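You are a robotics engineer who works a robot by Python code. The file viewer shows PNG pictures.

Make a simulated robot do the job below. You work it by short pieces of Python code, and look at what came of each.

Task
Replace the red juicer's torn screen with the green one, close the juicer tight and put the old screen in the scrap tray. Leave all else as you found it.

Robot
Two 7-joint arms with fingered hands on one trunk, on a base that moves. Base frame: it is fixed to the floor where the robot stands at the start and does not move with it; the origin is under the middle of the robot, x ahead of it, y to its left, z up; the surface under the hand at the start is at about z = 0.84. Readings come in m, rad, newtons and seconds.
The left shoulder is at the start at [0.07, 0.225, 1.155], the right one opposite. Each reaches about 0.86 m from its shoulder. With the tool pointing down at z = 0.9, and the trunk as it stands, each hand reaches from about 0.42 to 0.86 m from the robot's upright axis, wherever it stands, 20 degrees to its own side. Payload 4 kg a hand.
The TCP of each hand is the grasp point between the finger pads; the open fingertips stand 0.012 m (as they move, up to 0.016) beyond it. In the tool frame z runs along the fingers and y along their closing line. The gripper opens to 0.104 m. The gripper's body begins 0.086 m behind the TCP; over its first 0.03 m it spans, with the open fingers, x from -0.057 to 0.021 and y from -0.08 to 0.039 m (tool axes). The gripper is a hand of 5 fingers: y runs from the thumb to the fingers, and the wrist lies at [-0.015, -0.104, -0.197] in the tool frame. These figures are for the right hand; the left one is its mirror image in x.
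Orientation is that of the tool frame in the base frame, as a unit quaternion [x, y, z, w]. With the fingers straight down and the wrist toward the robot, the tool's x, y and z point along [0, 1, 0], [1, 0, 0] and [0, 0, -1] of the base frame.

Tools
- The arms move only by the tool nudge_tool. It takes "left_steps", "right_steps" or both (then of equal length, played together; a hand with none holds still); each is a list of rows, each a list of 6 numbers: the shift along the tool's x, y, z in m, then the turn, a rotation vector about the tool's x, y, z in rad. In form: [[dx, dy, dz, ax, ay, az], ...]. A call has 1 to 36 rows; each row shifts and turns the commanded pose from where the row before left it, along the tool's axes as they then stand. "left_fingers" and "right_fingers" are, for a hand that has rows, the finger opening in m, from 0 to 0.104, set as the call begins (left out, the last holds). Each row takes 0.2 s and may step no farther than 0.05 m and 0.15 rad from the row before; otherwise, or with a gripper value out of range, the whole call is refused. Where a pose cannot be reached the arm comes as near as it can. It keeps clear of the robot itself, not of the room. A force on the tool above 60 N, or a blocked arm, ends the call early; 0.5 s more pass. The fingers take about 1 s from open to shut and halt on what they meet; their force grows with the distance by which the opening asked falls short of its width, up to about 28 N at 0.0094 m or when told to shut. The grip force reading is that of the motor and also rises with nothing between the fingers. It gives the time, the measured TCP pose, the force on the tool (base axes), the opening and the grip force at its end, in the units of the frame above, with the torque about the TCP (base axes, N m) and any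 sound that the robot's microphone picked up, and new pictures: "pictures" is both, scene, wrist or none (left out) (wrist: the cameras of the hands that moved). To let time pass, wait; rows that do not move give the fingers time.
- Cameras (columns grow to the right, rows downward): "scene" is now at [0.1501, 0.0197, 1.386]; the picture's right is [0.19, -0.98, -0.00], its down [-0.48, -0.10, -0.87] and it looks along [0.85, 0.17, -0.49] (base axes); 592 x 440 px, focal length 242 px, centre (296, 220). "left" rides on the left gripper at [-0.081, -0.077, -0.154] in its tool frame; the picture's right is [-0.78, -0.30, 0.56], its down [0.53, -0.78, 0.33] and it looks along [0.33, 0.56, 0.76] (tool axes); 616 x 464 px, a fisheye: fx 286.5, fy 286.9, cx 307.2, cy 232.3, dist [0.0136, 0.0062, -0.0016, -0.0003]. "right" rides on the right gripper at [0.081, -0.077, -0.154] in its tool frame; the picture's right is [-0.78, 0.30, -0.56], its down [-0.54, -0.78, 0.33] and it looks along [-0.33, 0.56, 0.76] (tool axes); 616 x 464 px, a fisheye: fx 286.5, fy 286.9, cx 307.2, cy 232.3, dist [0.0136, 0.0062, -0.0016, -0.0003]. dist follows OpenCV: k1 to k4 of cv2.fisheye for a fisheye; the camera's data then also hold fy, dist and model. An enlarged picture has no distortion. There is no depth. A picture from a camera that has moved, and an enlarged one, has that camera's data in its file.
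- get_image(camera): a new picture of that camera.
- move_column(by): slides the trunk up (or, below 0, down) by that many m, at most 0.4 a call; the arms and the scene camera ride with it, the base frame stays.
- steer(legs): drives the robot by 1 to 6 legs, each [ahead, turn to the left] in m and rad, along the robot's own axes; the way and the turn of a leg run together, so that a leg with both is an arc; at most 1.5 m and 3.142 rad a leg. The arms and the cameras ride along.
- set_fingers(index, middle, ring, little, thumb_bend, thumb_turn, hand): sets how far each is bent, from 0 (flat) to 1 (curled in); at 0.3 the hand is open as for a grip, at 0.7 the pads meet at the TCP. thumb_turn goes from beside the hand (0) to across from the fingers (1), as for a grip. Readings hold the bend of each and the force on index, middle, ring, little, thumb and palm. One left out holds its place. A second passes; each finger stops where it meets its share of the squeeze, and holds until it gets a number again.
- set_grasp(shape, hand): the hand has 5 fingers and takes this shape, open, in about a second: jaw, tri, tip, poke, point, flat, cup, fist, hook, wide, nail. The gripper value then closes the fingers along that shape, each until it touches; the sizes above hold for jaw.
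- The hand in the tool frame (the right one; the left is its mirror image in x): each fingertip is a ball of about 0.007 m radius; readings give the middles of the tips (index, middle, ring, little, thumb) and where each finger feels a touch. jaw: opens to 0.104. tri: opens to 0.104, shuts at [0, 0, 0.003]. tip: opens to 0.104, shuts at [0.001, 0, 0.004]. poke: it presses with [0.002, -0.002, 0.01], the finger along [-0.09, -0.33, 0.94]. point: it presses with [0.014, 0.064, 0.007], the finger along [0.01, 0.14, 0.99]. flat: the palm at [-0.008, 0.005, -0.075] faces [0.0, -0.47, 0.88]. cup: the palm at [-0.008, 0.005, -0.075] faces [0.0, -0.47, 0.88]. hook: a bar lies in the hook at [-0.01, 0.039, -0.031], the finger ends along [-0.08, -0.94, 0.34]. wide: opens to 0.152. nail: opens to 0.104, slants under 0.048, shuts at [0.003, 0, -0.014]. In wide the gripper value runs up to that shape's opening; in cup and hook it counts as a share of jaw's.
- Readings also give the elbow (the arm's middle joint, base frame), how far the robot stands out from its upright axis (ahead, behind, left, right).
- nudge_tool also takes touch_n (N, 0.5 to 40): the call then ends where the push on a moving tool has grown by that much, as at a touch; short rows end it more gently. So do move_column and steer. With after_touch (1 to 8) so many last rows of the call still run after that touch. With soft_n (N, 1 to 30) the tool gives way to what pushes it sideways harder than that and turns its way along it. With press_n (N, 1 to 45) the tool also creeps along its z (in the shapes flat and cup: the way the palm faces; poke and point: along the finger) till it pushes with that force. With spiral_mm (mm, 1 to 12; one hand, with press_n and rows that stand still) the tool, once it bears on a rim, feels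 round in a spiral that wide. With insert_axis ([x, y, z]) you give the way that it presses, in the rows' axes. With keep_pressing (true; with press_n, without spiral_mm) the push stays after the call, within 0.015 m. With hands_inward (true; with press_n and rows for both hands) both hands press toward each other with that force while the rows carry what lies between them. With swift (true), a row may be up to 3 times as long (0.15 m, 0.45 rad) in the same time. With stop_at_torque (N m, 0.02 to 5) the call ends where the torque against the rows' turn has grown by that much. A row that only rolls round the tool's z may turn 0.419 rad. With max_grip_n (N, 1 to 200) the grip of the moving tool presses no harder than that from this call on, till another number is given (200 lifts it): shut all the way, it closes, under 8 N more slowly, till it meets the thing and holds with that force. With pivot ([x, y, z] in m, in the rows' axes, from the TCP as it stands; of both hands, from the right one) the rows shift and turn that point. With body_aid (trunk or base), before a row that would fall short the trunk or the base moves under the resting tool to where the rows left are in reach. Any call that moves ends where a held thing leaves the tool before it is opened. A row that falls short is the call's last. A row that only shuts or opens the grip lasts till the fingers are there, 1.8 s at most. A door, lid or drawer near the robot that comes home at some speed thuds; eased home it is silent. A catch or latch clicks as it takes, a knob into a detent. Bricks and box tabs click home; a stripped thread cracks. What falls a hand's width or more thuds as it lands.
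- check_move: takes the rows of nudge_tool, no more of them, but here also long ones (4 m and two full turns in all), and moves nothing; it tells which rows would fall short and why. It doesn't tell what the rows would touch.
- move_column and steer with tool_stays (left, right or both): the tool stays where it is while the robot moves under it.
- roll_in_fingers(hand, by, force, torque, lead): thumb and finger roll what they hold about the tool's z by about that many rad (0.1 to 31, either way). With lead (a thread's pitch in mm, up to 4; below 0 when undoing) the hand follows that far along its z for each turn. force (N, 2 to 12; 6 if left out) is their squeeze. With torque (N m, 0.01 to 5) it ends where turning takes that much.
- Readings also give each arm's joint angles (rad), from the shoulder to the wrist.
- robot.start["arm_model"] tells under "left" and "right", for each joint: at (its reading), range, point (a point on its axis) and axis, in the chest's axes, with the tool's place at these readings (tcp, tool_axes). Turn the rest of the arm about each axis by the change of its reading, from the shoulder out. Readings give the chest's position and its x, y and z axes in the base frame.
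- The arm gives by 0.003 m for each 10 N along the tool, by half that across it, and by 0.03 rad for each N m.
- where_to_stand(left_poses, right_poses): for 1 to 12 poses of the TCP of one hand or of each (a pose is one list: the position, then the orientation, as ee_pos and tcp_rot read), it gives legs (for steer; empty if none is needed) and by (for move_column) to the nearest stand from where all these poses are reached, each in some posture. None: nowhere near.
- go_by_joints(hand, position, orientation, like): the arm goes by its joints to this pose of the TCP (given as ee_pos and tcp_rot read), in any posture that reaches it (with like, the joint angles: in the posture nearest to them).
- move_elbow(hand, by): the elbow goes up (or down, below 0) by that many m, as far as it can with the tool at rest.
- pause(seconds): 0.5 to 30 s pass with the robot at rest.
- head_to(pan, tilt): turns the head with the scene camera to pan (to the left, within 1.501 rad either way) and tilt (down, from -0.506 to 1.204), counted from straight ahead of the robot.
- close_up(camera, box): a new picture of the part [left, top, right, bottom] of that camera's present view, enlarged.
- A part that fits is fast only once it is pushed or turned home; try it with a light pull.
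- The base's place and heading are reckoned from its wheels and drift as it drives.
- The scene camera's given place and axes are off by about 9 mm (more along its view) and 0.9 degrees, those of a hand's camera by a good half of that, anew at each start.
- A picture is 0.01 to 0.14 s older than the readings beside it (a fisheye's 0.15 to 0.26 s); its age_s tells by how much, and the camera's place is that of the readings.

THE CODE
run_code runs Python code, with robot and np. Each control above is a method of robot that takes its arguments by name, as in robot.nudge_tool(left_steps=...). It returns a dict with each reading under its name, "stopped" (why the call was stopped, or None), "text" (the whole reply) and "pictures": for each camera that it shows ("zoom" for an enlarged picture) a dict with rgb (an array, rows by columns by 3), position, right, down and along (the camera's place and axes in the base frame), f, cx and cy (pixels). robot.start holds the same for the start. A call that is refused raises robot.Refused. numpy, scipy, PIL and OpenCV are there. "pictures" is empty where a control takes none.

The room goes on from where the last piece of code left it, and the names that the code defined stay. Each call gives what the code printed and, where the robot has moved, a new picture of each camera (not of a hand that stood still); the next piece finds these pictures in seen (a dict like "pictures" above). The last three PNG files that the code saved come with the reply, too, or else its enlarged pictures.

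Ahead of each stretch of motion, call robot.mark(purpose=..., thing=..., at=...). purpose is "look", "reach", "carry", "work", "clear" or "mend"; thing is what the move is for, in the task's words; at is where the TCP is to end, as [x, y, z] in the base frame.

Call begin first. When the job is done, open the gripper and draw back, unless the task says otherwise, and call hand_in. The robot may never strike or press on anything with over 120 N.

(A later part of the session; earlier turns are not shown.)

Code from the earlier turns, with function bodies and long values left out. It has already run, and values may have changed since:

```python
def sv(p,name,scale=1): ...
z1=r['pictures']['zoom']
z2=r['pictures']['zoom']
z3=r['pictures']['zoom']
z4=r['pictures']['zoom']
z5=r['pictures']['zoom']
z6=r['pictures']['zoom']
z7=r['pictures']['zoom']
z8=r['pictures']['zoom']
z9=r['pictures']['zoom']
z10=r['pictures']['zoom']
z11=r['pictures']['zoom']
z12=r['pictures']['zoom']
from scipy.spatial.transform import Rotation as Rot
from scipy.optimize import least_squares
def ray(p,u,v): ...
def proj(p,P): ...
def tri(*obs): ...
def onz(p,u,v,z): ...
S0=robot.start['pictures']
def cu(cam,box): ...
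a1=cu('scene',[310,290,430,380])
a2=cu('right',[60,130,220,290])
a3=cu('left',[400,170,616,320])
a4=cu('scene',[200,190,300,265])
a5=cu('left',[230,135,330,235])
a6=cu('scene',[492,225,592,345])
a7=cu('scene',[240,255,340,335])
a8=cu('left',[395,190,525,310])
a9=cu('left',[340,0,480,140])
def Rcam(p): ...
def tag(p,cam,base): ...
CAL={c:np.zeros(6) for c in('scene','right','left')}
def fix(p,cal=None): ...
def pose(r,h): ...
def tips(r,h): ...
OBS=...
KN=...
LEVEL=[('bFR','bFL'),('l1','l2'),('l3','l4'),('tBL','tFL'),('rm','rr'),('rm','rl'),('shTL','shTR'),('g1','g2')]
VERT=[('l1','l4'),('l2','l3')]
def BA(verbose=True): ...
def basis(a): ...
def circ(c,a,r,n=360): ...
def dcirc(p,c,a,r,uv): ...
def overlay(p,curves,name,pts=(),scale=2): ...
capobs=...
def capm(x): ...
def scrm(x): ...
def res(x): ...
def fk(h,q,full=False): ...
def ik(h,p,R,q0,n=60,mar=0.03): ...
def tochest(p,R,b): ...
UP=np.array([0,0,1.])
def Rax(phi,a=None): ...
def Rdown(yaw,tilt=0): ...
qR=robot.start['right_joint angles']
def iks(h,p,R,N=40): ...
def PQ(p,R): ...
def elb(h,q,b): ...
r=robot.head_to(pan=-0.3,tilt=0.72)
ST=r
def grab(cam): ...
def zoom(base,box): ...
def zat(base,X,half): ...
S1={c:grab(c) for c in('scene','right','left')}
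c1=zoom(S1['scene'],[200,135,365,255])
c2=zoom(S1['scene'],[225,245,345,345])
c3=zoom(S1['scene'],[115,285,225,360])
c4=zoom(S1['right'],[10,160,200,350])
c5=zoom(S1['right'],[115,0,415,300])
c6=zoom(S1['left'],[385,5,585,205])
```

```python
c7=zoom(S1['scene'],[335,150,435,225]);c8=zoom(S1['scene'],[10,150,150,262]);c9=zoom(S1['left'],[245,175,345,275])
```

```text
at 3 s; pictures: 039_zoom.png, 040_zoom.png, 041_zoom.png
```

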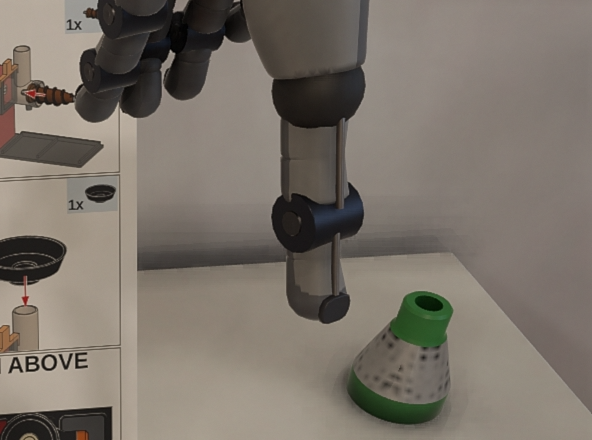

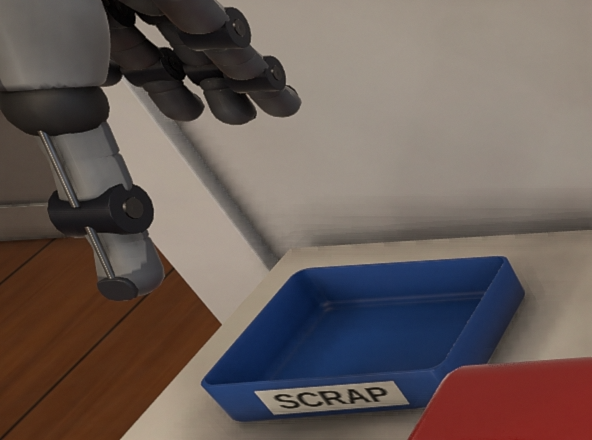

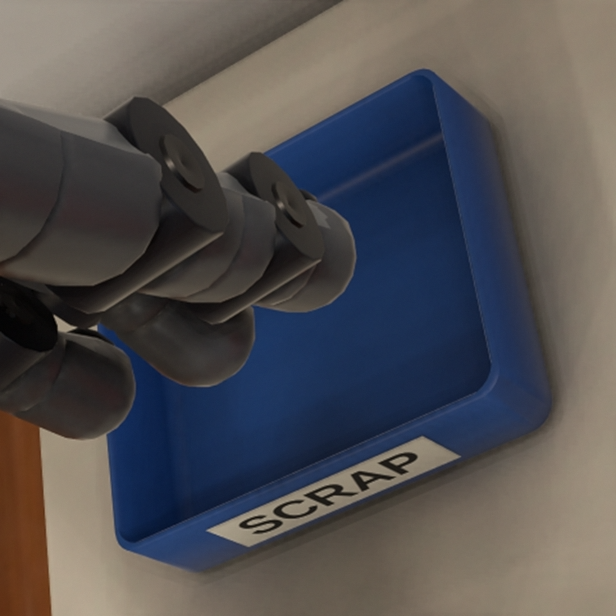

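```python
for p in (z1,z2,z5,z6,z10,z11,a1,a4,a6,a7,z3,z4,z7,z8,z9,a2,z12,a3,a5,a8,a9,*S0.values()): p['old']=True
CAL['old']=np.zeros(6)
def fix(p,cal=None):
    cal=cal or CAL;c=cal[p['cam']];R0=p['R0']
    Q=R0@Rot.from_rotvec(c[:3]).as_matrix()@R0.T
    q=dict(p);q['position']=np.array(p['position'])+R0@c[3:]
    if p.get('old'):
        W=Rot.from_rotvec(cal['old'][:3]).as_matrix();Q=W@Q;q['position']=W@(q['position']-[0,0,1.15])+[0,0,1.15]+cal['old'][3:]
    for k in('right','down','along'):q[k]=Q@np.array(p[k])
    return q
def BA(verbose=True):
    names=list(OBS);cams=list(CAL);n0=6*len(cams)
    x0=np.concatenate([CAL[c] for c in cams]+[tri(*[(fix(p),u,v) for p,u,v in OBS[n]])[0] for n in names])
    def res(x,det=False):
        cal={c:x[6*i:6*i+6] for i,c in enumerate(cams)};P={n:x[n0+3*i:n0+3+3*i] for i,n in enumerate(names)}
        out=[];D={};F={}
        def fx(p):
            if id(p) not in F:F[id(p)]=fix(p,cal)
            return F[id(p)]
        for c in cams:
            if c=='old': out+=list(cal[c]/[.001,.001,.01,.006,.006,.001]);continue
            s=1 if c=='scene' else .6
            out+=list(cal[c][:3]/(0.012*s));out+=list(cal[c][3:]/(np.array([.005,.005,.008])*s))
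        for n in names:
            D[n]=[]
            for p,u,v in OBS[n]:
                e=(proj(fx(p),P[n])[0]-[u,v]);D[n].append(np.round(e,1).tolist());out+=list(e/max(1.0,p['f']*0.0015))
        D['kn']=[]
        for p,u,v,X in KN:
            q=fx(p)
            if p.get('old'): q=fix(dict(p,old=False),cal)
            d=np.linalg.norm(X-q['position']);e=proj(q,X)[0]-[u,v];D['kn'].append(np.round(e*d/p['f']*1000,1).tolist());out+=list(e*d/p['f']/0.002)
        for a,b in LEVEL: out.append((P[a][2]-P[b][2])/0.001)
        for a,b in VERT: out+=list((P[a][:2]-P[b][:2])/0.001)
        return (cal,P,D) if det else np.array(out)
    s=least_squares(res,x0,loss='soft_l1',x_scale=0.01,max_nfev=25);cal,P,D=res(s.x,True)
    CAL.update(cal)
    if verbose:
        print(cal)
        for n in names: print(n,P[n],D[n])
        print(D['kn'])
    return P
add={'shTL':[(c1,24,33),(c5,248,38),(c6,84,371)],'shTR':[(c1,569,15),(c5,567,412)],'shBR':[(c1,566,377),(c5,379,568)],
'g1':[(c1,41,74),(c5,233,87),(c6,104,395)],'g2':[(c1,176,69),(c5,324,187),(c6,217,312)],
'bFR':[(c2,493,369),(c4,422,463)],'bFL':[(c3,105,378)],
'l1':[(c3,59,153)],'l2':[(c3,353,123)],'l3':[(c3,382,178)],'l4':[(c3,103,208)],
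's1':[(c8,393,381),(c9,423,436)],'s2':[(c8,409,404),(c9,461,457)],'tBL':[(c8,290,249)],
'rm':[(c2,230,372)],'rr':[(c2,474,341),(c4,427,443)],'rl':[(c2,18,395),(c3,575,287)]}
for k,v in add.items(): OBS[k]+=v
OBS['s3']=[(c8,254,391),(c9,207,530),(a4,173,281)];OBS['s4']=[(c8,273,415),(c9,248,546),(a4,177,309)]
OBS['tBR']=[(c7,452,253),(z6,438,128)];OBS['hole']=[(z9,511,491),(c4,431,296),(a2,489,221)]
OBS['bBR']=[(a2,591,331),(c4,564,315)];OBS['gtop']=[(z6,360,163),(c7,429,302)]
LEVEL+=[('s1','s3'),('s2','s4'),('tBR','tBL'),('bBR','bFR')];VERT+=[('s1','s2'),('s3','s4')]
TL=tips(ST,'left');TR=tips(ST,'right')
KN+=[(c7,95,103,TR[0]),(c7,141,98,TR[1]),(c7,185,82,TR[2]),(c8,281,101,TL[0]),(c8,234,105,TL[1]),(c8,184,103,TL[2]),(c9,314,262,TL[0]),(c9,208,342,TL[1]),(c9,88,392,TL[2])]
PT=BA()
capobs+=[(c2,'A',[(126,14),(135,185),(124,100)]),(c2,'B',[(164,11),(171,184)]),(c2,'C',[(243,43),(246,138)]),(c2,'D',[(305,38),(313,131),(311,85)]),(c2,'E',[(350,36),(358,126)]),(c2,'F',[(367,49),(372,110),(373,80)]),
(c4,'A',[(126,190),(165,142),(220,112),(270,104)]),(c4,'D',[(344,290),(375,256),(413,236)]),(c4,'H',[(431,296)]),(c4,'C',[(290,257),(378,207)])]
def res(x):
    O,a,pr=capm(x);out=[]
    for p,k,pts in capobs:
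        q=fix(p)
        for uv in pts: out.append(dcirc(q,O+a*pr[k][0],a,pr[k][1],np.array(uv,float))/q['f']*500)
    out.append((x[3]-ang)/0.002)
    return out
d=PT['bFL']-PT['bFR'];ang=np.arctan2(d[0],d[1]);print('ang',ang)
s=least_squares(res,[0.591,-0.0411,0.9974,0.1902,0.0142,0.0482,0.0774,0.098,0.1043,0.0384,0.0216,0.0209,0.0142],x_scale=0.01,loss='soft_l1')
print(s.x,np.round(s.fun,1));O,AX,PR=capm(s.x)
cs=[circ(O+AX*a_,AX,r_) for a_,r_ in PR.values()]
overlay(c2,cs,'o1.png');overlay(c4,cs,'o2.png')
for n,(u1,u2,u3) in dict(FR=((470,252),(421,429),(452,401)),BR=((428,66),(549,297),(594,275))).items():
    X=tri((fix(c2),*u1),(fix(c4),*u2),(fix(a2),*u3));print(n,X,(X[0]-O)@AX)
```

```text
{'scene': array([ 0.0209,  0.0176, -0.0048,  0.0051, -0.0055, -0.0015]), 'right': array([-0.0084,  0.0133,  0.005 ,  0.0016,  0.0022,  0.0007]), 'left': array([-0.0068,  0.003 ,  0.0003, -0.0017, -0.0015,  0.0113]), 'old': array([ 0.    ,  0.0001,  0.001 , -0.0028, -0.0014,  0.0001])}
shTL [ 0.9533 -0.0006  1.106 ] [[0.1, -0.1], [-0.0, 0.4], [-0.6, 0.2], [1.0, -0.1], [-1.3, 0.1], [-0.0, -1.8]]
shTR [ 0.8741 -0.4158  1.1062] [[1.4, 0.1], [0.6, 0.4], [-1.4, -0.1], [-1.5, -0.5]]
shBR [ 0.7306 -0.3897  0.8421] [[0.0, -0.5], [-2.5, 0.1], [1.1, 0.4], [0.5, -0.7]]
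g1 [ 0.9349 -0.0068  1.0798] [[1.2, 0.0], [-0.2, -0.3], [-0.3, 0.9], [1.1, 0.8], [1.8, -1.3], [1.0, 0.0]]
g2 [ 0.9168 -0.1052  1.0798] [[1.0, -0.9], [-0.4, -0.1], [-0.4, -0.2], [-0.5, 0.5], [1.1, -0.0], [0.8, 0.6]]
bFR [ 0.4931 -0.1882  0.8467] [[-1.9, -0.6], [0.2, 1.9], [0.0, -0.6], [-0.0, -0.1]]
bFL [0.5673 0.2089 0.8466] [[0.2, -1.3], [-0.3, 0.9], [0.8, -0.0]]
l1 [0.5706 0.1724 0.9824] [[0.5, -0.8], [-0.0, 0.3], [-0.1, 0.4]]
l2 [0.5543 0.0841 0.9825] [[-0.2, -0.4], [-0.0, 0.3], [0.4, 0.0]]
l3 [0.5541 0.0842 0.9479] [[-0.5, -0.4], [-0.1, -0.4], [0.5, 0.6]]
l4 [0.5704 0.1726 0.9479] [[0.2, -0.4], [-0.0, -0.3], [0.1, 0.4]]
s1 [0.8816 0.3255 0.8719] [[0.0, 1.2], [-1.3, -0.9], [-0.7, 0.2], [1.6, -0.4]]
s2 [0.8815 0.3255 0.8482] [[-0.2, 1.2], [-1.5, -1.0], [-0.6, -0.0], [1.9, -0.5]]
tBL [1.124  0.4743 0.841 ] [[-0.1, 0.6], [-0.2, 0.1], [0.1, -0.2]]
tFL [0.5366 0.5814 0.8409] [[-0.3, -1.0], [0.5, 0.1]]
rm [ 0.528  -0.0624  0.8529] [[-1.4, 0.0], [0.4, 0.4], [-0.1, 1.7], [0.3, -1.3]]
rr [ 0.5056 -0.1832  0.8527] [[0.0, -0.7], [0.1, -0.7], [1.1, 1.3], [-0.1, 0.1]]
rl [0.547  0.0377 0.8527] [[-0.9, 0.6], [0.5, -0.1], [-0.2, -0.1], [-0.4, -1.0]]
s3 [0.8984 0.4143 0.8719] [[-0.5, 0.4], [0.3, -1.0], [0.0, -0.0]]
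s4 [0.8984 0.4144 0.8483] [[-0.4, -0.8], [1.1, -0.2], [-0.1, 1.2]]
tBR [ 0.9015 -0.7223  0.841 ] [[-0.7, -0.6], [0.4, 0.8]]
hole [ 0.5738 -0.1442  0.9916] [[0.3, 0.4], [-1.9, -1.3], [0.7, 0.4]]
bBR [ 0.6331 -0.2142  0.8468] [[0.5, 0.5], [-0.7, -0.7]]
gtop [ 0.787  -0.5931  0.9045] [[0.9, -0.6], [-0.9, 0.7]]
[[0.5, 1.4], [0.4, 0.7], [0.7, 0.9], [1.8, 0.2], [-1.2, -0.1], [2.0, 0.5], [0.5, -0.7], [-1.0, 1.1], [-1.3, 0.3], [-1.7, 0.2], [-1.1, -0.0], [-0.0, -1.0], [-0.1, 0.2], [-1.4, -0.2], [-0.7, -1.5], [-0.9, -2.3], [-0.7, -1.5]]
ang 0.18464290938551337
[ 0.5929 -0.0416  0.9928  0.186   0.0146  0.0497  0.0785  0.0991  0.1055  0.0393  0.0217  0.0217  0.0143] [0.  0.3 0.7 0.6 0.2 0.1 0.8 0.5 0.1 0.6 0.3 0.1 0.4 0.4 0.1 0.1 0.5 0.6 1.5 3.4 2.4 2.8 0.2 2.2 0.1 0.1 0.8 2.  1.3 0.1 0.5 0.2 0.  2.  0.2 3.5 0.7 0.5 3.4
 2.5 0.5 0.3 0.5 0.2 0.1 0.1 1.8 0.3 0.3 1.  0.2 0.1 0.5 0.3 0.1 1.3 1.9 1.3 1.1 0.7 0.7 1.2 0.5 0.7 2.2 0.7]
FR (array([ 0.513 , -0.176 ,  0.9272]), [0.0004, 0.0024, 0.0027]) 0.14682315998909648
BR (array([ 0.6176, -0.1954,  0.9346]), [0.0001, 0.0006, 0.0005]) 0.14657256219861703
at 3 s; pictures: o1.png, o2.png
```

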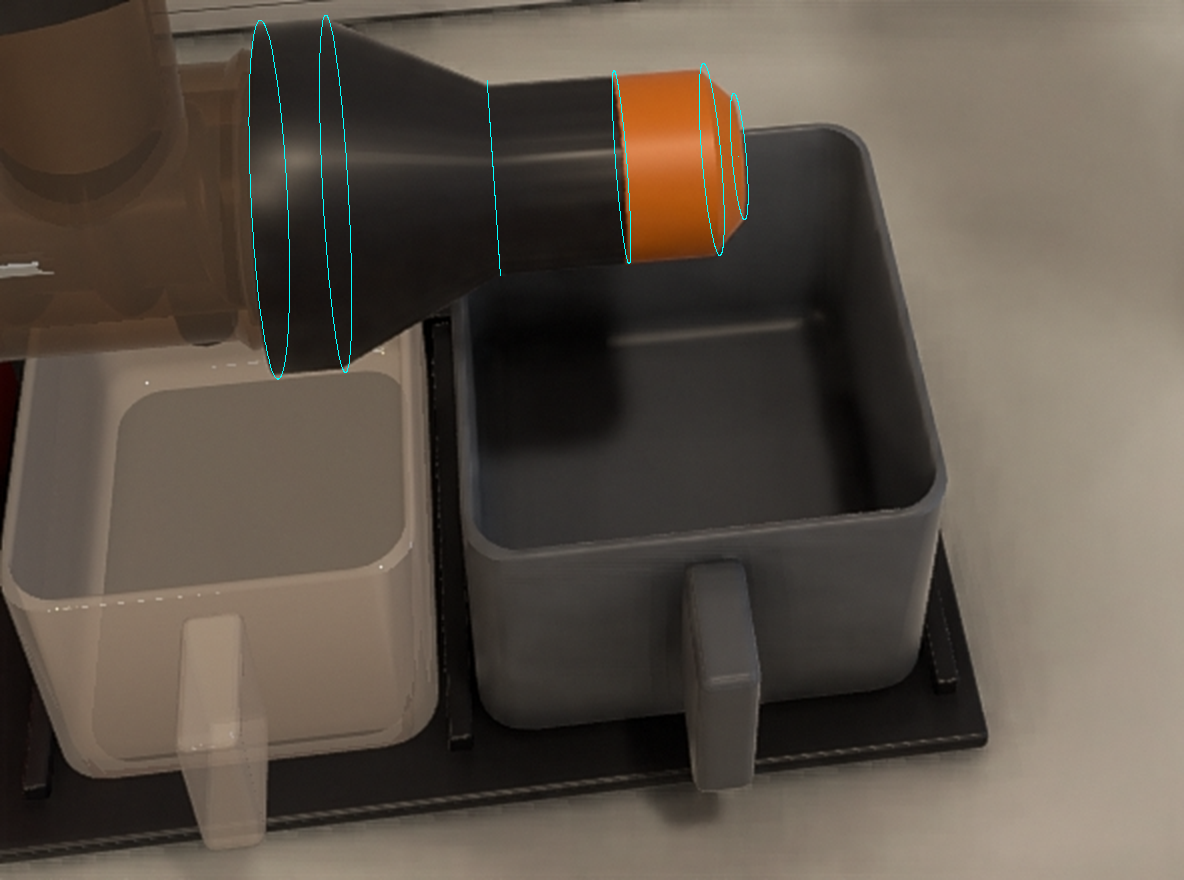

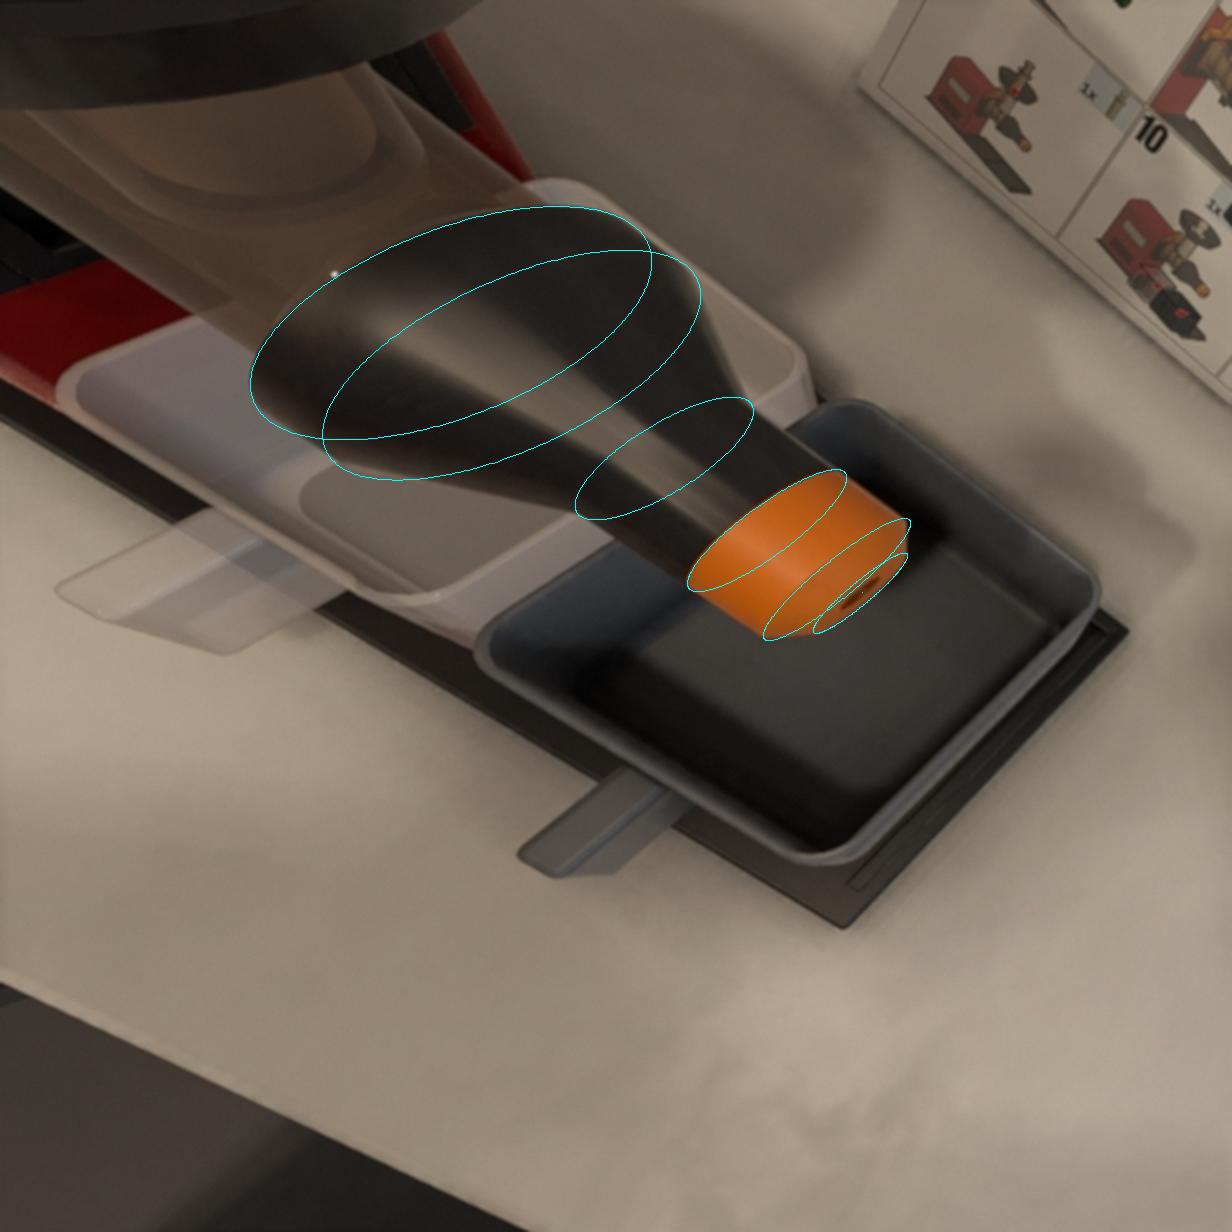

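```python
from scipy.spatial.transform import Slerp
ZT=0.841
FW=np.cross(UP,AX)
TILT=np.radians(-10);G=np.array([-0.002,0,0.002])
def capP(phi,s,tilt=None,g=None,off=np.zeros(3)):
    R=Rax(np.radians(phi))@Rot.from_euler('y',TILT if tilt is None else tilt).as_matrix()
    return O+AX*s+off-R@(G if g is None else g),R
B=(0.1347,0.0012,0.0,1.154)
def jf(P): 
    d=np.atleast_2d(P)-O;return np.stack([d@AX,d@FW,d[:,2]],1)
pp,RR=capP(-50,0.16,off=UP*0.03)
qg,e=ik('right',*tochest(pp,RR,B),[1.0,1.0,-1.0,1.8,2.3,-1.2,2.7],200);print(qg,e,elb('right',qg,B))
HP=np.array([[0,0,0],[0.006,0.07,0.003],[-0.045,0.07,-0.02],[0,-0.066,0.005],[0.081,-0.077,-0.154],[-0.015,-0.104,-0.197]])
for t in np.linspace(0,1,7):
    q=np.array(qR)*(1-t)+qg*t;p,R=fk('right',q);p=p+[B[0],B[1],B[3]];print(round(t,2),np.round(p+HP@R.T,3).tolist())
def mkrows(p0,R0,poses,dl=0.04,da=0.14):
    rows=[];p,R=p0,R0
    for p1,R1 in poses:
        rv=Rot.from_matrix(R.T@R1).as_rotvec();n=max(1,int(np.ceil(max(np.linalg.norm(p1-p)/dl,np.linalg.norm(rv)/da)-1e-9)))
        pa,Ra=p,R
        for i in range(1,n+1):
            pn=pa+(p1-pa)*i/n;Rn=Ra@Rot.from_rotvec(rv*i/n).as_matrix()
            rows.append([float(x) for x in np.r_[R.T@(pn-p),Rot.from_matrix(R.T@Rn).as_rotvec()]]);p,R=pn,Rn
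    return rows
print(robot.check_move(right_steps=mkrows(*pose(ST,'right'),[(pp,RR)]))['text'])
```

```text
[ 0.8971  1.1546 -0.9385  1.658   2.6037 -1.585   2.4956] 4.7204265578379174e-06 [ 0.3276 -0.5191  1.0709]
0.0 [[0.595, -0.276, 1.146], [0.665, -0.27, 1.143], [0.665, -0.321, 1.166], [0.529, -0.276, 1.141], [0.518, -0.195, 1.3], [0.491, -0.291, 1.343]]
0.17 [[0.581, -0.325, 1.132], [0.646, -0.346, 1.115], [0.624, -0.397, 1.118], [0.522, -0.296, 1.142], [0.557, -0.291, 1.317], [0.492, -0.377, 1.329]]
0.33 [[0.571, -0.344, 1.106], [0.619, -0.375, 1.065], [0.58, -0.414, 1.057], [0.529, -0.307, 1.141], [0.586, -0.386, 1.291], [0.495, -0.445, 1.29]]
0.5 [[0.567, -0.337, 1.076], [0.594, -0.359, 1.014], [0.544, -0.383, 1.007], [0.548, -0.309, 1.132], [0.611, -0.449, 1.223], [0.509, -0.484, 1.233]]
0.67 [[0.569, -0.306, 1.049], [0.57, -0.309, 0.979], [0.517, -0.326, 0.984], [0.573, -0.296, 1.114], [0.636, -0.462, 1.134], [0.537, -0.491, 1.17]]
0.83 [[0.569, -0.258, 1.03], [0.545, -0.246, 0.965], [0.496, -0.265, 0.986], [0.599, -0.261, 1.09], [0.655, -0.426, 1.051], [0.576, -0.465, 1.114]]
1.0 [[0.565, -0.201, 1.021], [0.516, -0.188, 0.972], [0.481, -0.213, 1.007], [0.615, -0.205, 1.064], [0.664, -0.36, 0.989], [0.619, -0.411, 1.073]]
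right hand would fall short: row 19, 20 (row 19: joint 1, 5 at its end (1 is at the shoulder); short by 0.008 m and 0.14 rad; another posture of the arm reaches the last pose; with body_aid the robot looks for a place from which the rows are in reach)
right fingertips at the last pose, as now bent (base frame): [[0.526, -0.191, 0.979], [0.514, -0.191, 0.992], [0.503, -0.196, 1.004], [0.493, -0.215, 1.014], [0.61, -0.209, 1.059]]
at 3 s; pictures: scene
```

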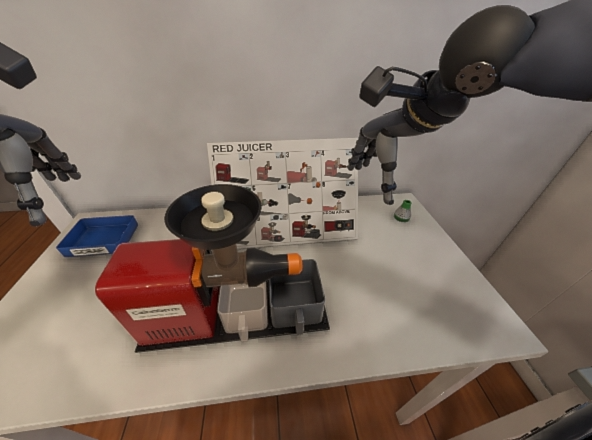

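```python
def brief(r,h='right',more=False):
    p,R=pose(r,h)
    print('t',r['time'],'stop',r['stopped'],'| p',p,'jf',jf(p)[0],'| F',r[h+'_wrist_force'],'M',r[h+'_moment'],'| w',r[h+'_width'],'g',r[h+'_grasp_force'],r[h+'_finger forces'],'| q',r[h+'_joint angles'],'el',r[h+'_elbow'])
    ex={k:v for k,v in r.items() if not k.startswith(('left_','right_')) and k not in('stopped','text','time','pictures','trunk travel left (down, up)','robot x, y, heading','stands out','chest position','chest axes','head pan, tilt')}
    ex.update({k:v for k,v in r.items() if k.startswith(h) and k not in robot.start})
    if ex:print('   ',ex)
    if more:print(r['text'])
robot.mark(purpose='reach',thing="red juicer's end cap",at=[float(x) for x in capP(-50,0.064)[0]])
r=robot.go_by_joints(hand='right',position=[float(x) for x in pp],orientation=PQ(pp,RR)[3:],like=[float(x) for x in qg]);brief(r,more=True);ST=r
print(Rot.from_matrix(RR.T@pose(r,'right')[1]).as_rotvec(),pose(r,'right')[0]-pp)
S2={c:grab(c) for c in('scene','right')}
d1=zat(S2['scene'],O+AX*0.14,60);d2=zat(S2['right'],O+AX*0.08,70)
cs=[circ(O+AX*a_,AX,r_) for a_,r_ in PR.values()]
overlay(d1,cs,'o1.png',tips(r,'right'));overlay(d2,cs,'o2.png',tips(r,'right'))
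```

```text
t 5.8 stop None | p [ 0.5652 -0.2004  1.0209] jf [0.1612 0.0021 0.0281] | F [-0.8, 0.7, 0.4] M [0.01, 0.04, 0.01] | w 0.1039 g 0.0 [0.1, 0.0, 0.0, 0.0, 0.1, 0.1] | q [0.864, 1.148, -0.899, 1.665, 2.592, -1.587, 2.512] el [0.3277, -0.5191, 1.0706]
time: 5.8
left_ee_pos: [0.6698, 0.2113, 1.1659]
left_tcp_rot: [0.707, 0.707, 0.0, 0.0]
left_wrist_force: [0.0, -0.4, 1.0]
left_moment: [0.01, 0.03, 0.02]
left_width: 0.1036
left_grasp_force: 0.1
left_shape: jaw
left_bend: [0.3, 0.3, 0.3, 0.3, 0.3, 0.97]
left_finger forces: [0.1, 0.0, 0.0, 0.0, 0.0, 0.0]
left_fingertips: [[-0.0066, 0.0576, 0.0033], [0.0111, 0.0588, 0.0041], [0.0279, 0.0597, 0.0006], [0.0422, 0.0572, -0.019], [0.0001, -0.0585, 0.0026]]
left_joint angles: [1.443, 0.668, -0.684, 1.862, 1.058, -2.012, 0.808]
left_elbow: [0.4749, 0.42, 1.1351]
right_ee_pos: [0.5652, -0.2004, 1.0209]
right_tcp_rot: [-0.587, 0.301, 0.291, 0.693]
right_wrist_force: [-0.8, 0.7, 0.4]
right_moment: [0.01, 0.04, 0.01]
right_width: 0.1039
right_grasp_force: 0.0
right_shape: jaw
right_bend: [0.3, 0.3, 0.3, 0.3, 0.3, 0.97]
right_finger forces: [0.1, 0.0, 0.0, 0.0, 0.1, 0.1]
right_fingertips: [[0.0062, 0.0584, 0.0027], [-0.0114, 0.0592, 0.0036], [-0.0282, 0.0594, -0.0001], [-0.0429, 0.0583, -0.0193], [-0.0005, -0.0587, 0.0028]]
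right_joint angles: [0.864, 1.148, -0.899, 1.665, 2.592, -1.587, 2.512]
right_elbow: [0.3277, -0.5191, 1.0706]
trunk travel left (down, up): [-0.65, 0.29]
robot x, y, heading: [0.136, 0.0007, 0.001]
stands out: [0.61, 0.27, 0.5, 0.593]
chest position: [0.1368, -0.0003, 1.1558]
chest axes: [[1.0, 0.0005, -0.0001], [-0.0005, 1.0, 0.0001], [0.0001, -0.0001, 1.0]]
head pan, tilt: [-0.3, 0.721]
[0.0003 0.0045 0.0058] [ 0.0007  0.0003 -0.0002]
at 6 s; pictures: scene, right, o1.png, o2.png
```

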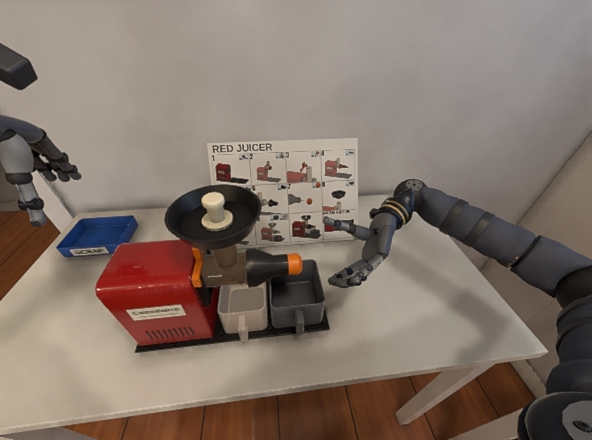

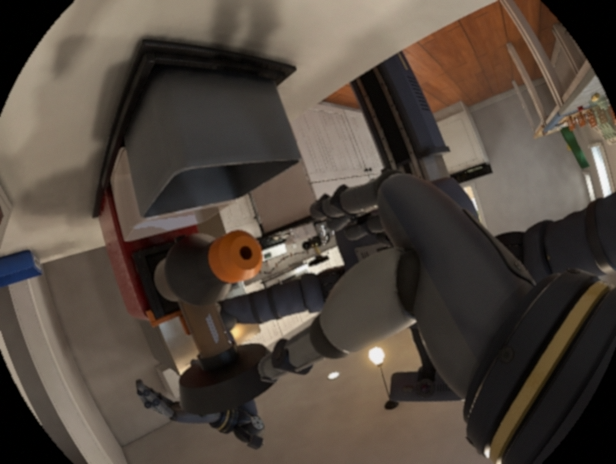

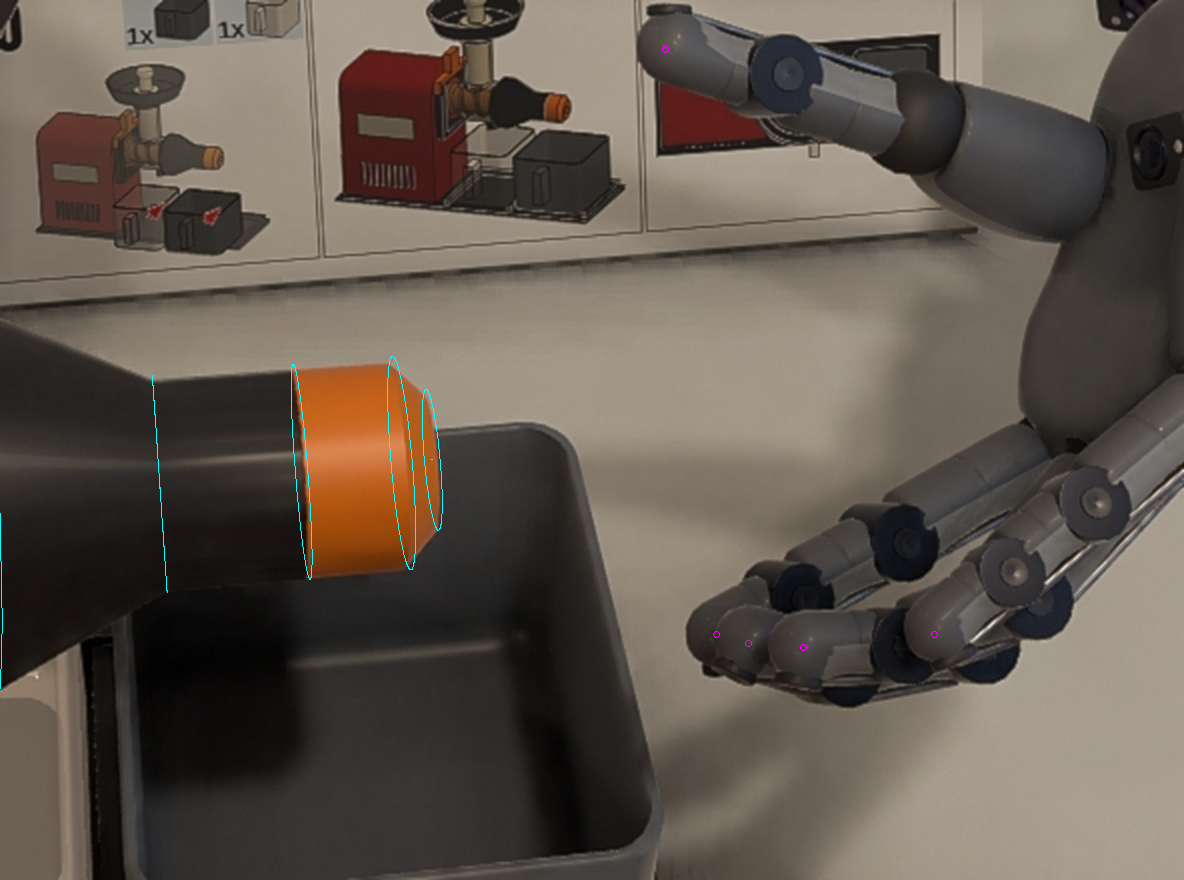

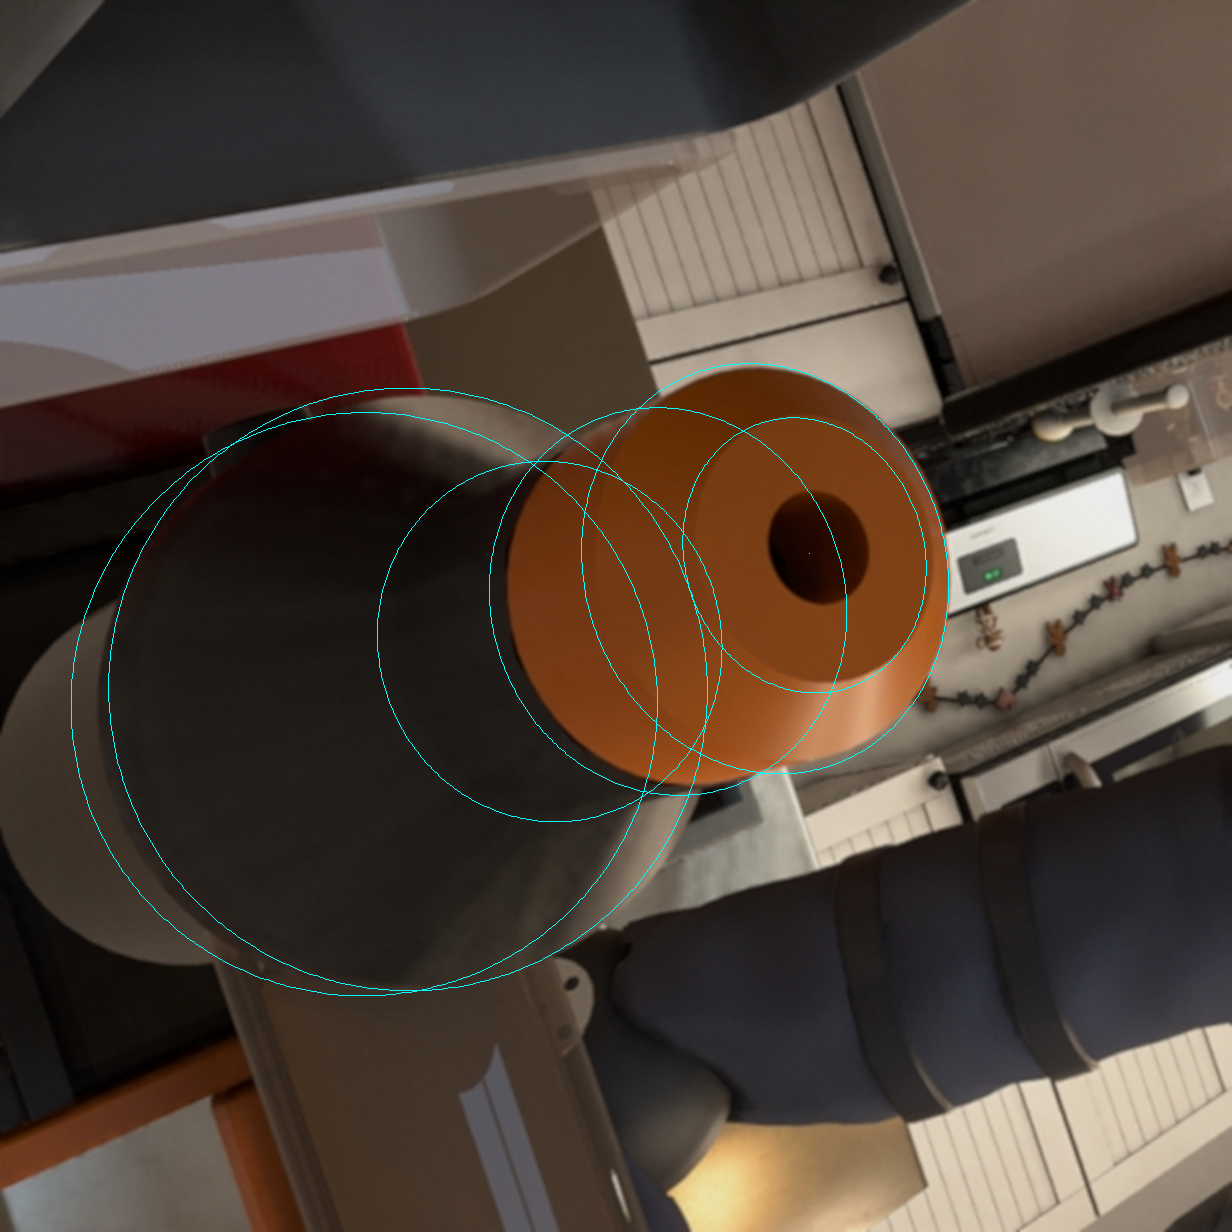

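```python
capobs+=[(d2,'H',[(408.7,273.7)]),(d2,'D',[(253.5,287),(350,393),(275,362)]),(d2,'E',[(375,183.5),(473.5,285),(440,208),(440,362)]),(d2,'B',[(200,197.5),(345,405)]),(d2,'A',[(50,340),(100,455)]),
(d1,'D',[(147,184.5),(154,288)]),(d1,'E',[(194,181),(205,285)]),(d1,'C',[(77,190),(83,295)])]
capobs=[c for c in capobs if not c[0].get('old') or c[0] is z5]
s=least_squares(res,s.x,x_scale=0.01,loss='soft_l1');print(s.x,np.round(s.fun,1));O,AX,PR=capm(s.x);FW=np.cross(UP,AX)
CMD={'right':(pp,RR),'left':pose(ST,'left')}
def mv(h,poses,fing=None,dl=0.04,da=0.14,hold=0,pics='none',check=False,quiet=False,**kw):
    global ST
    rows=mkrows(*CMD[h],poses,dl,da)+[[0.]*6]*hold if poses else [[0.]*6]*max(1,hold)
    if check: print(len(rows),robot.check_move(**{h+'_steps':rows})['text']);return
    a={h+'_steps':rows,'pictures':pics};a.update(kw)
    if fing is not None:a[h+'_fingers']=fing
    r=robot.nudge_tool(**a);ST=r
    if r['stopped'] or 'press_n' in kw or 'soft_n' in kw: CMD[h]=pose(r,h)
    elif poses: CMD[h]=poses[-1]
    if not quiet:
        brief(r,h);p,R=pose(r,h);print('    err',p-CMD[h][0],Rot.from_matrix(R@CMD[h][1].T).as_rotvec(),len(rows),'rows')
    return r
path=[capP(-50,0.125,off=UP*0.006),capP(-50,0.10),capP(-50,0.065)]
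mv('right',path+[capP(ph,0.065) for ph in range(-42,111,8)],check=True)
r=mv('right',path,fing=0.062,dl=0.015,touch_n=5)
S2={c:grab(c) for c in('scene','right')}
d3=zat(S2['scene'],O+AX*0.10,60);d4=zat(S2['right'],O+AX*0.08,130)
```

```text
[ 0.5923 -0.0412  0.9929  0.1844  0.0152  0.0501  0.0789  0.0994  0.1061  0.0382  0.0214  0.0211  0.0139] [ 0.8  0.1  0.9  0.8  0.5  0.   1.1  0.6  0.2  0.7  0.2  0.3  0.6  0.4  0.3  0.3  0.1  0.8  0.2  0.3  0.   0.6  0.2  1.9  0.6  0.5  1.2  0.1  0.3  0.3  0.4
  0.3  0.   0.9  2.7  1.   0.2  0.1  0.2  1.2  1.6  3.6  1.   1.7  0.   0.1  0.   0.1  0.9  1.4  0.3  2.5  3.2  3.4  0.   0.1  0.5  0.4  0.4  0.2 -0.1]
24 every row is in reach
right fingertips at the last pose, as now bent (base frame): [[0.632, -0.112, 1.02], [0.639, -0.116, 1.004], [0.643, -0.123, 0.989], [0.641, -0.145, 0.978], [0.526, -0.095, 0.974]]
t 10.5 stop None | p [ 0.5822 -0.1083  0.9907] jf [ 0.0678  0.0023 -0.0022] | F [-0.2, -0.3, 0.5] M [0.01, 0.02, 0.02] | w 0.0628 g 0.0 [0.0, 0.0, 0.0, 0.0, 0.0, 0.0] | q [0.874, 0.946, -0.958, 1.693, 2.459, -1.405, 2.59] el [0.3715, -0.4837, 1.0295]
    {"right joints allow a turn about the tool's z of": [0.698, -6.283]}
    err [ 0.0006 -0.0013 -0.0004] [-0.0011  0.0019 -0.0035] 8 rows
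at 10 s; pictures: scene, right, 054_zoom.png, 055_zoom.png
```

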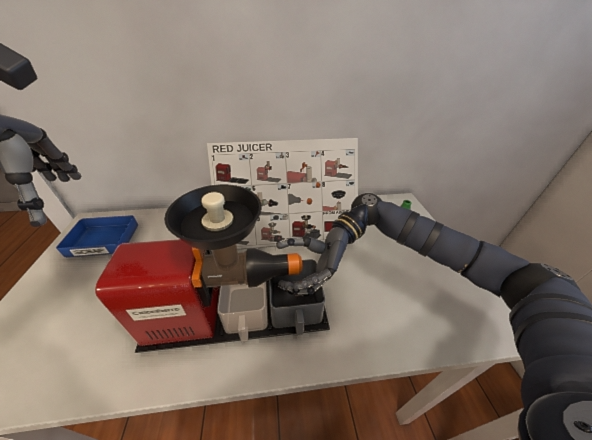

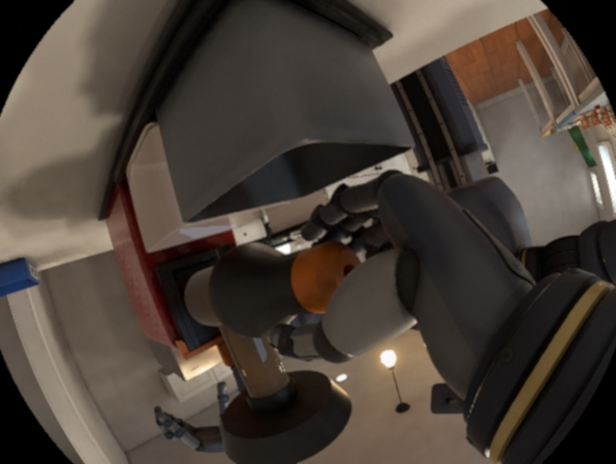

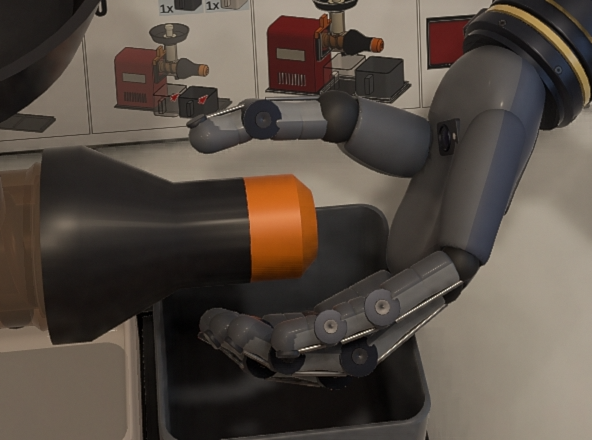

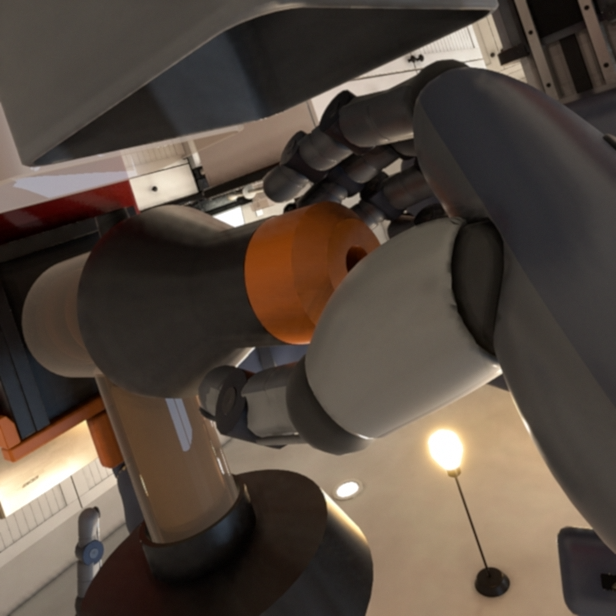

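```python
robot.mark(purpose='work',thing="red juicer's end cap: grip and unscrew",at=[float(x) for x in capP(100,0.066)[0]])
r=mv('right',None,fing=0.029,hold=3);print(r['right_fingertips'],r['right_bend']);print(r['text'][-900:])
S2={c:grab(c) for c in('scene','right')}
d5=zat(S2['scene'],O+AX*0.06,50)
```

```text
t 12.2 stop None | p [ 0.582  -0.108   0.9909] jf [ 0.0675  0.0021 -0.002 ] | F [-0.8, -1.3, 1.6] M [-0.04, -0.03, 0.02] | w 0.0325 g 12.3 [8.7, 5.0, 0.1, 0.0, 14.2, 0.1] | q [0.874, 0.946, -0.958, 1.695, 2.459, -1.405, 2.592] el [0.3715, -0.4837, 1.0295]
    {"right joints allow a turn about the tool's z of": [0.698, -6.283], 'right_mean force': [-0.26, 0.14, 0.31], 'right_touch': [[0.0059, 0.0206, 0.0052], [-0.0091, 0.0199, 0.004], None, None, [0.0001, -0.0206, 0.0038]]}
    err [ 0.0004 -0.001  -0.0002] [-0.0025  0.0013 -0.0029] 3 rows
[[0.0067, 0.0236, 0.0041], [-0.0113, 0.0238, 0.0038], [-0.0273, 0.017, 0.0002], [-0.0415, 0.0198, -0.0114], [0.0, -0.0253, 0.0035]] [0.57, 0.57, 0.62, 0.62, 0.56, 1.0]
ht_moment: [-0.04, -0.03, 0.02]
right_width: 0.0325
right_grasp_force: 12.3
right_shape: jaw
right_bend: [0.57, 0.57, 0.62, 0.62, 0.56, 1.0]
right_finger forces: [8.7, 5.0, 0.1, 0.0, 14.2, 0.1]
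right_fingertips: [[0.0067, 0.0236, 0.0041], [-0.0113, 0.0238, 0.0038], [-0.0273, 0.017, 0.0002], [-0.0415, 0.0198, -0.0114], [0.0, -0.0253, 0.0035]]
right_touch: [[0.0059, 0.0206, 0.0052], [-0.0091, 0.0199, 0.004], -, -, [0.0001, -0.0206, 0.0038]]
right_joint angles: [0.874, 0.946, -0.958, 1.695, 2.459, -1.405, 2.592]
right_elbow: [0.3715, -0.4837, 1.0295]
right joints allow a turn about the tool's z of: [0.698, -6.283]
trunk travel left (down, up): [-0.65, 0.29]
robot x, y, heading: [0.136, 0.0007, 0.001]
stands out: [0.61, 0.27, 0.5, 0.562]
chest position: [0.1368, -0.0003, 1.1558]
chest axes: [[1.0, 0.0004, -0.0001], [-0.0004, 1.0, 0.0001], [0.0001, -0.0001, 1.0]]
head pan, tilt: [-0.3, 0.721]
at 12 s; pictures: scene, right, 060_zoom.png
```

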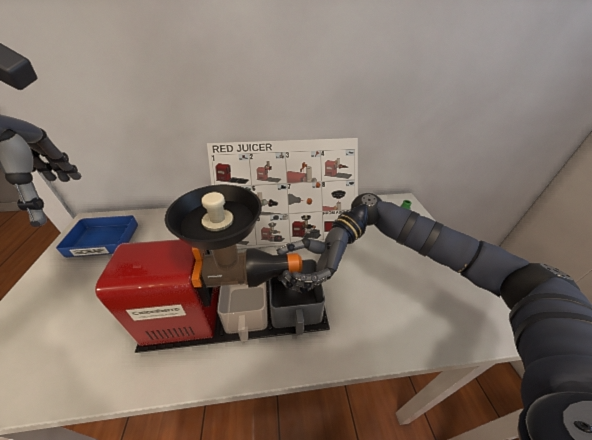

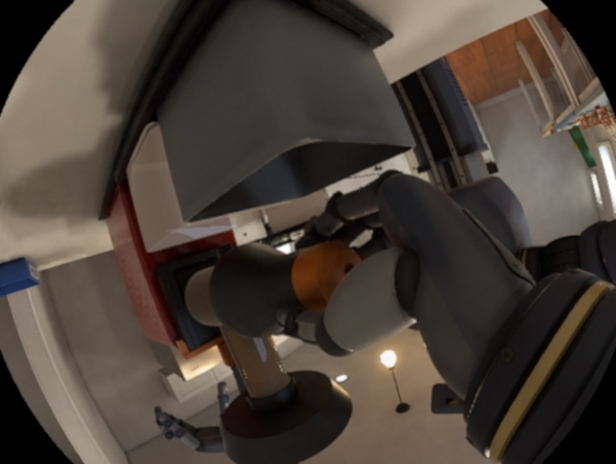

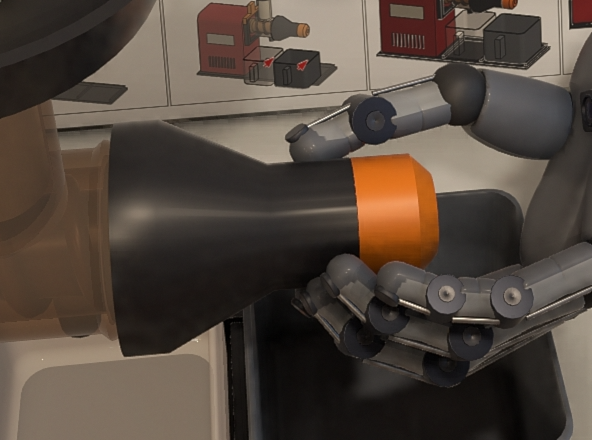

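```python
def ft(r,h='right'):
    F=np.array(r.get(h+'_mean force',r[h+'_wrist_force']));M=np.array(r[h+'_moment'])
    print('    F(a,f,u)',np.round([F@AX,F@FW,F[2]],1),'M(a,f,u)',np.round([M@AX,M@FW,M[2]],2),'touch',r.get(h+'_touch'))
LEAD=0.003
def arc(p0,p1,s0,step=7.5,**kw):
    n=int(np.ceil(abs(p1-p0)/step));return [capP(ph,s0+LEAD*(ph-p0)/360,**kw) for ph in np.linspace(p0,p1,n+1)[1:]]
r=mv('right',[CMD['right']]*2+arc(-50,-20,0.065,step=4),fing=0.02,stop_at_torque=1.5);ft(r);print(r['right_fingertips'])
S2={c:grab(c) for c in('scene','right')}
d6=zat(S2['scene'],O+AX*0.06,50)
```

```text
t 14.7 stop None | p [ 0.5836 -0.1094  0.9924] jf [ 0.0686  0.0039 -0.0005] | F [2.5, -2.0, 0.0] M [-0.17, 0.1, 0.05] | w 0.0284 g 26.4 [14.4, 12.3, 0.0, 0.1, 25.2, 0.0] | q [0.899, 1.035, -0.937, 1.878, 2.197, -1.229, 2.368] el [0.3556, -0.498, 1.0525]
    {"right joints allow a turn about the tool's z of": [1.222, -1.396], 'right_touch': [[0.0062, 0.0183, 0.0033], [-0.0105, 0.0205, 0.0044], None, None, [-0.0018, -0.0198, 0.0026]]}
    err [ 0.0014 -0.002   0.0003] [-0.0023  0.009   0.002 ] 10 rows
    F(a,f,u) [1.5 2.8 0. ] M(a,f,u) [-0.07 -0.19  0.05] touch [[0.0062, 0.0183, 0.0033], [-0.0105, 0.0205, 0.0044], None, None, [-0.0018, -0.0198, 0.0026]]
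[[0.0078, 0.0234, 0.0045], [-0.0107, 0.0236, 0.0048], [-0.0273, 0.017, 0.0002], [-0.042, 0.0191, -0.012], [-0.0036, -0.0238, 0.0019]]
at 15 s; pictures: scene, right, 065_zoom.png
```

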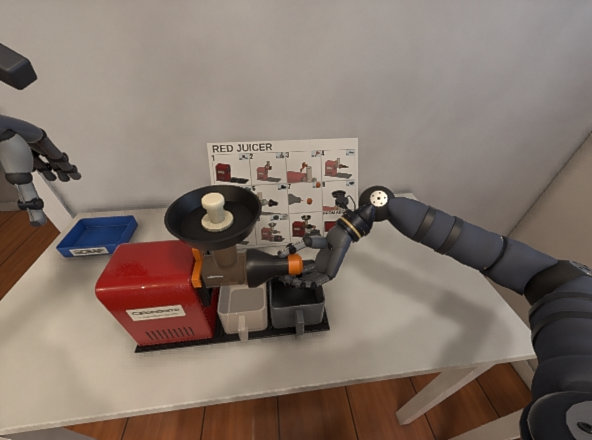

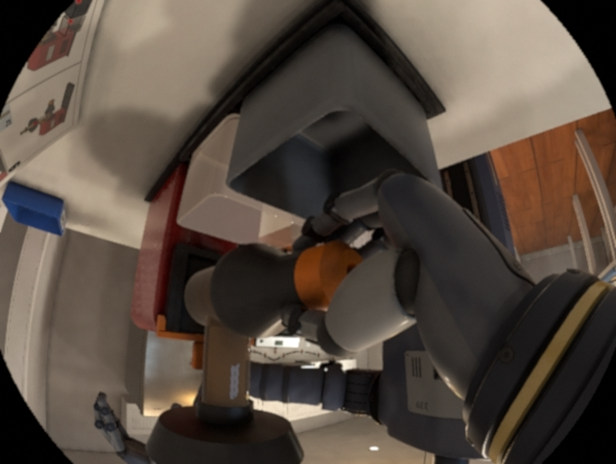

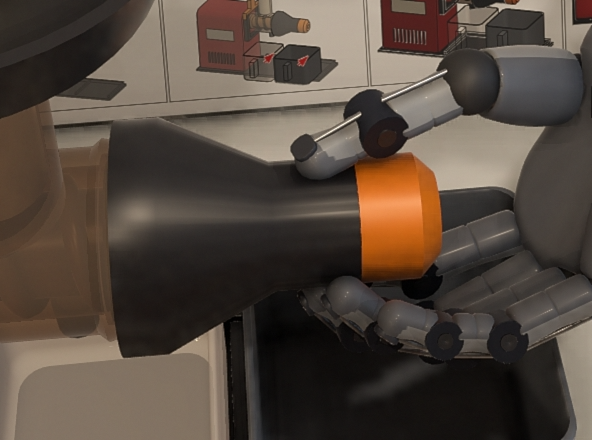

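```python
r=mv('right',arc(-20,105,0.0655),stop_at_torque=0.8,hold=2);ft(r);print(r['right_fingertips'])
S2={c:grab(c) for c in('scene','right')}
d7=zat(S2['scene'],O+AX*0.06,50);d8=zat(S2['right'],O+AX*0.03,80)
```

```text
t 19.2 stop None | p [ 0.5782 -0.1086  0.9951] jf [ 0.0688 -0.0015  0.0022] | F [-1.3, -0.6, -0.5] M [0.05, 0.05, -0.07] | w 0.0279 g 24.5 [14.1, 13.3, 0.0, 0.0, 23.7, 0.0] | q [-0.04, 1.011, -0.403, 2.325, -0.108, -0.129, 2.234] el [0.2172, -0.4992, 0.9735]
    {"right joints allow a turn about the tool's z of": [3.142, -6.283], 'right_mean force': [-0.91, -1.31, -0.07], 'right_touch': [[0.0051, 0.0198, 0.0041], [-0.0097, 0.0208, 0.0044], None, None, [-0.0003, -0.02, 0.0031]]}
    err [-0.001  -0.0005  0.    ] [ 0.0013 -0.0003 -0.0023] 19 rows
    F(a,f,u) [ 1.5 -0.7 -0.1] M(a,f,u) [-0.06  0.04 -0.07] touch [[0.0051, 0.0198, 0.0041], [-0.0097, 0.0208, 0.0044], None, None, [-0.0003, -0.02, 0.0031]]
[[0.0056, 0.0206, 0.005], [-0.0118, 0.0243, 0.0042], [-0.0273, 0.017, 0.0002], [-0.042, 0.0191, -0.012], [-0.0003, -0.0238, 0.0038]]
at 19 s; pictures: scene, right, 070_zoom.png, 071_zoom.png
```

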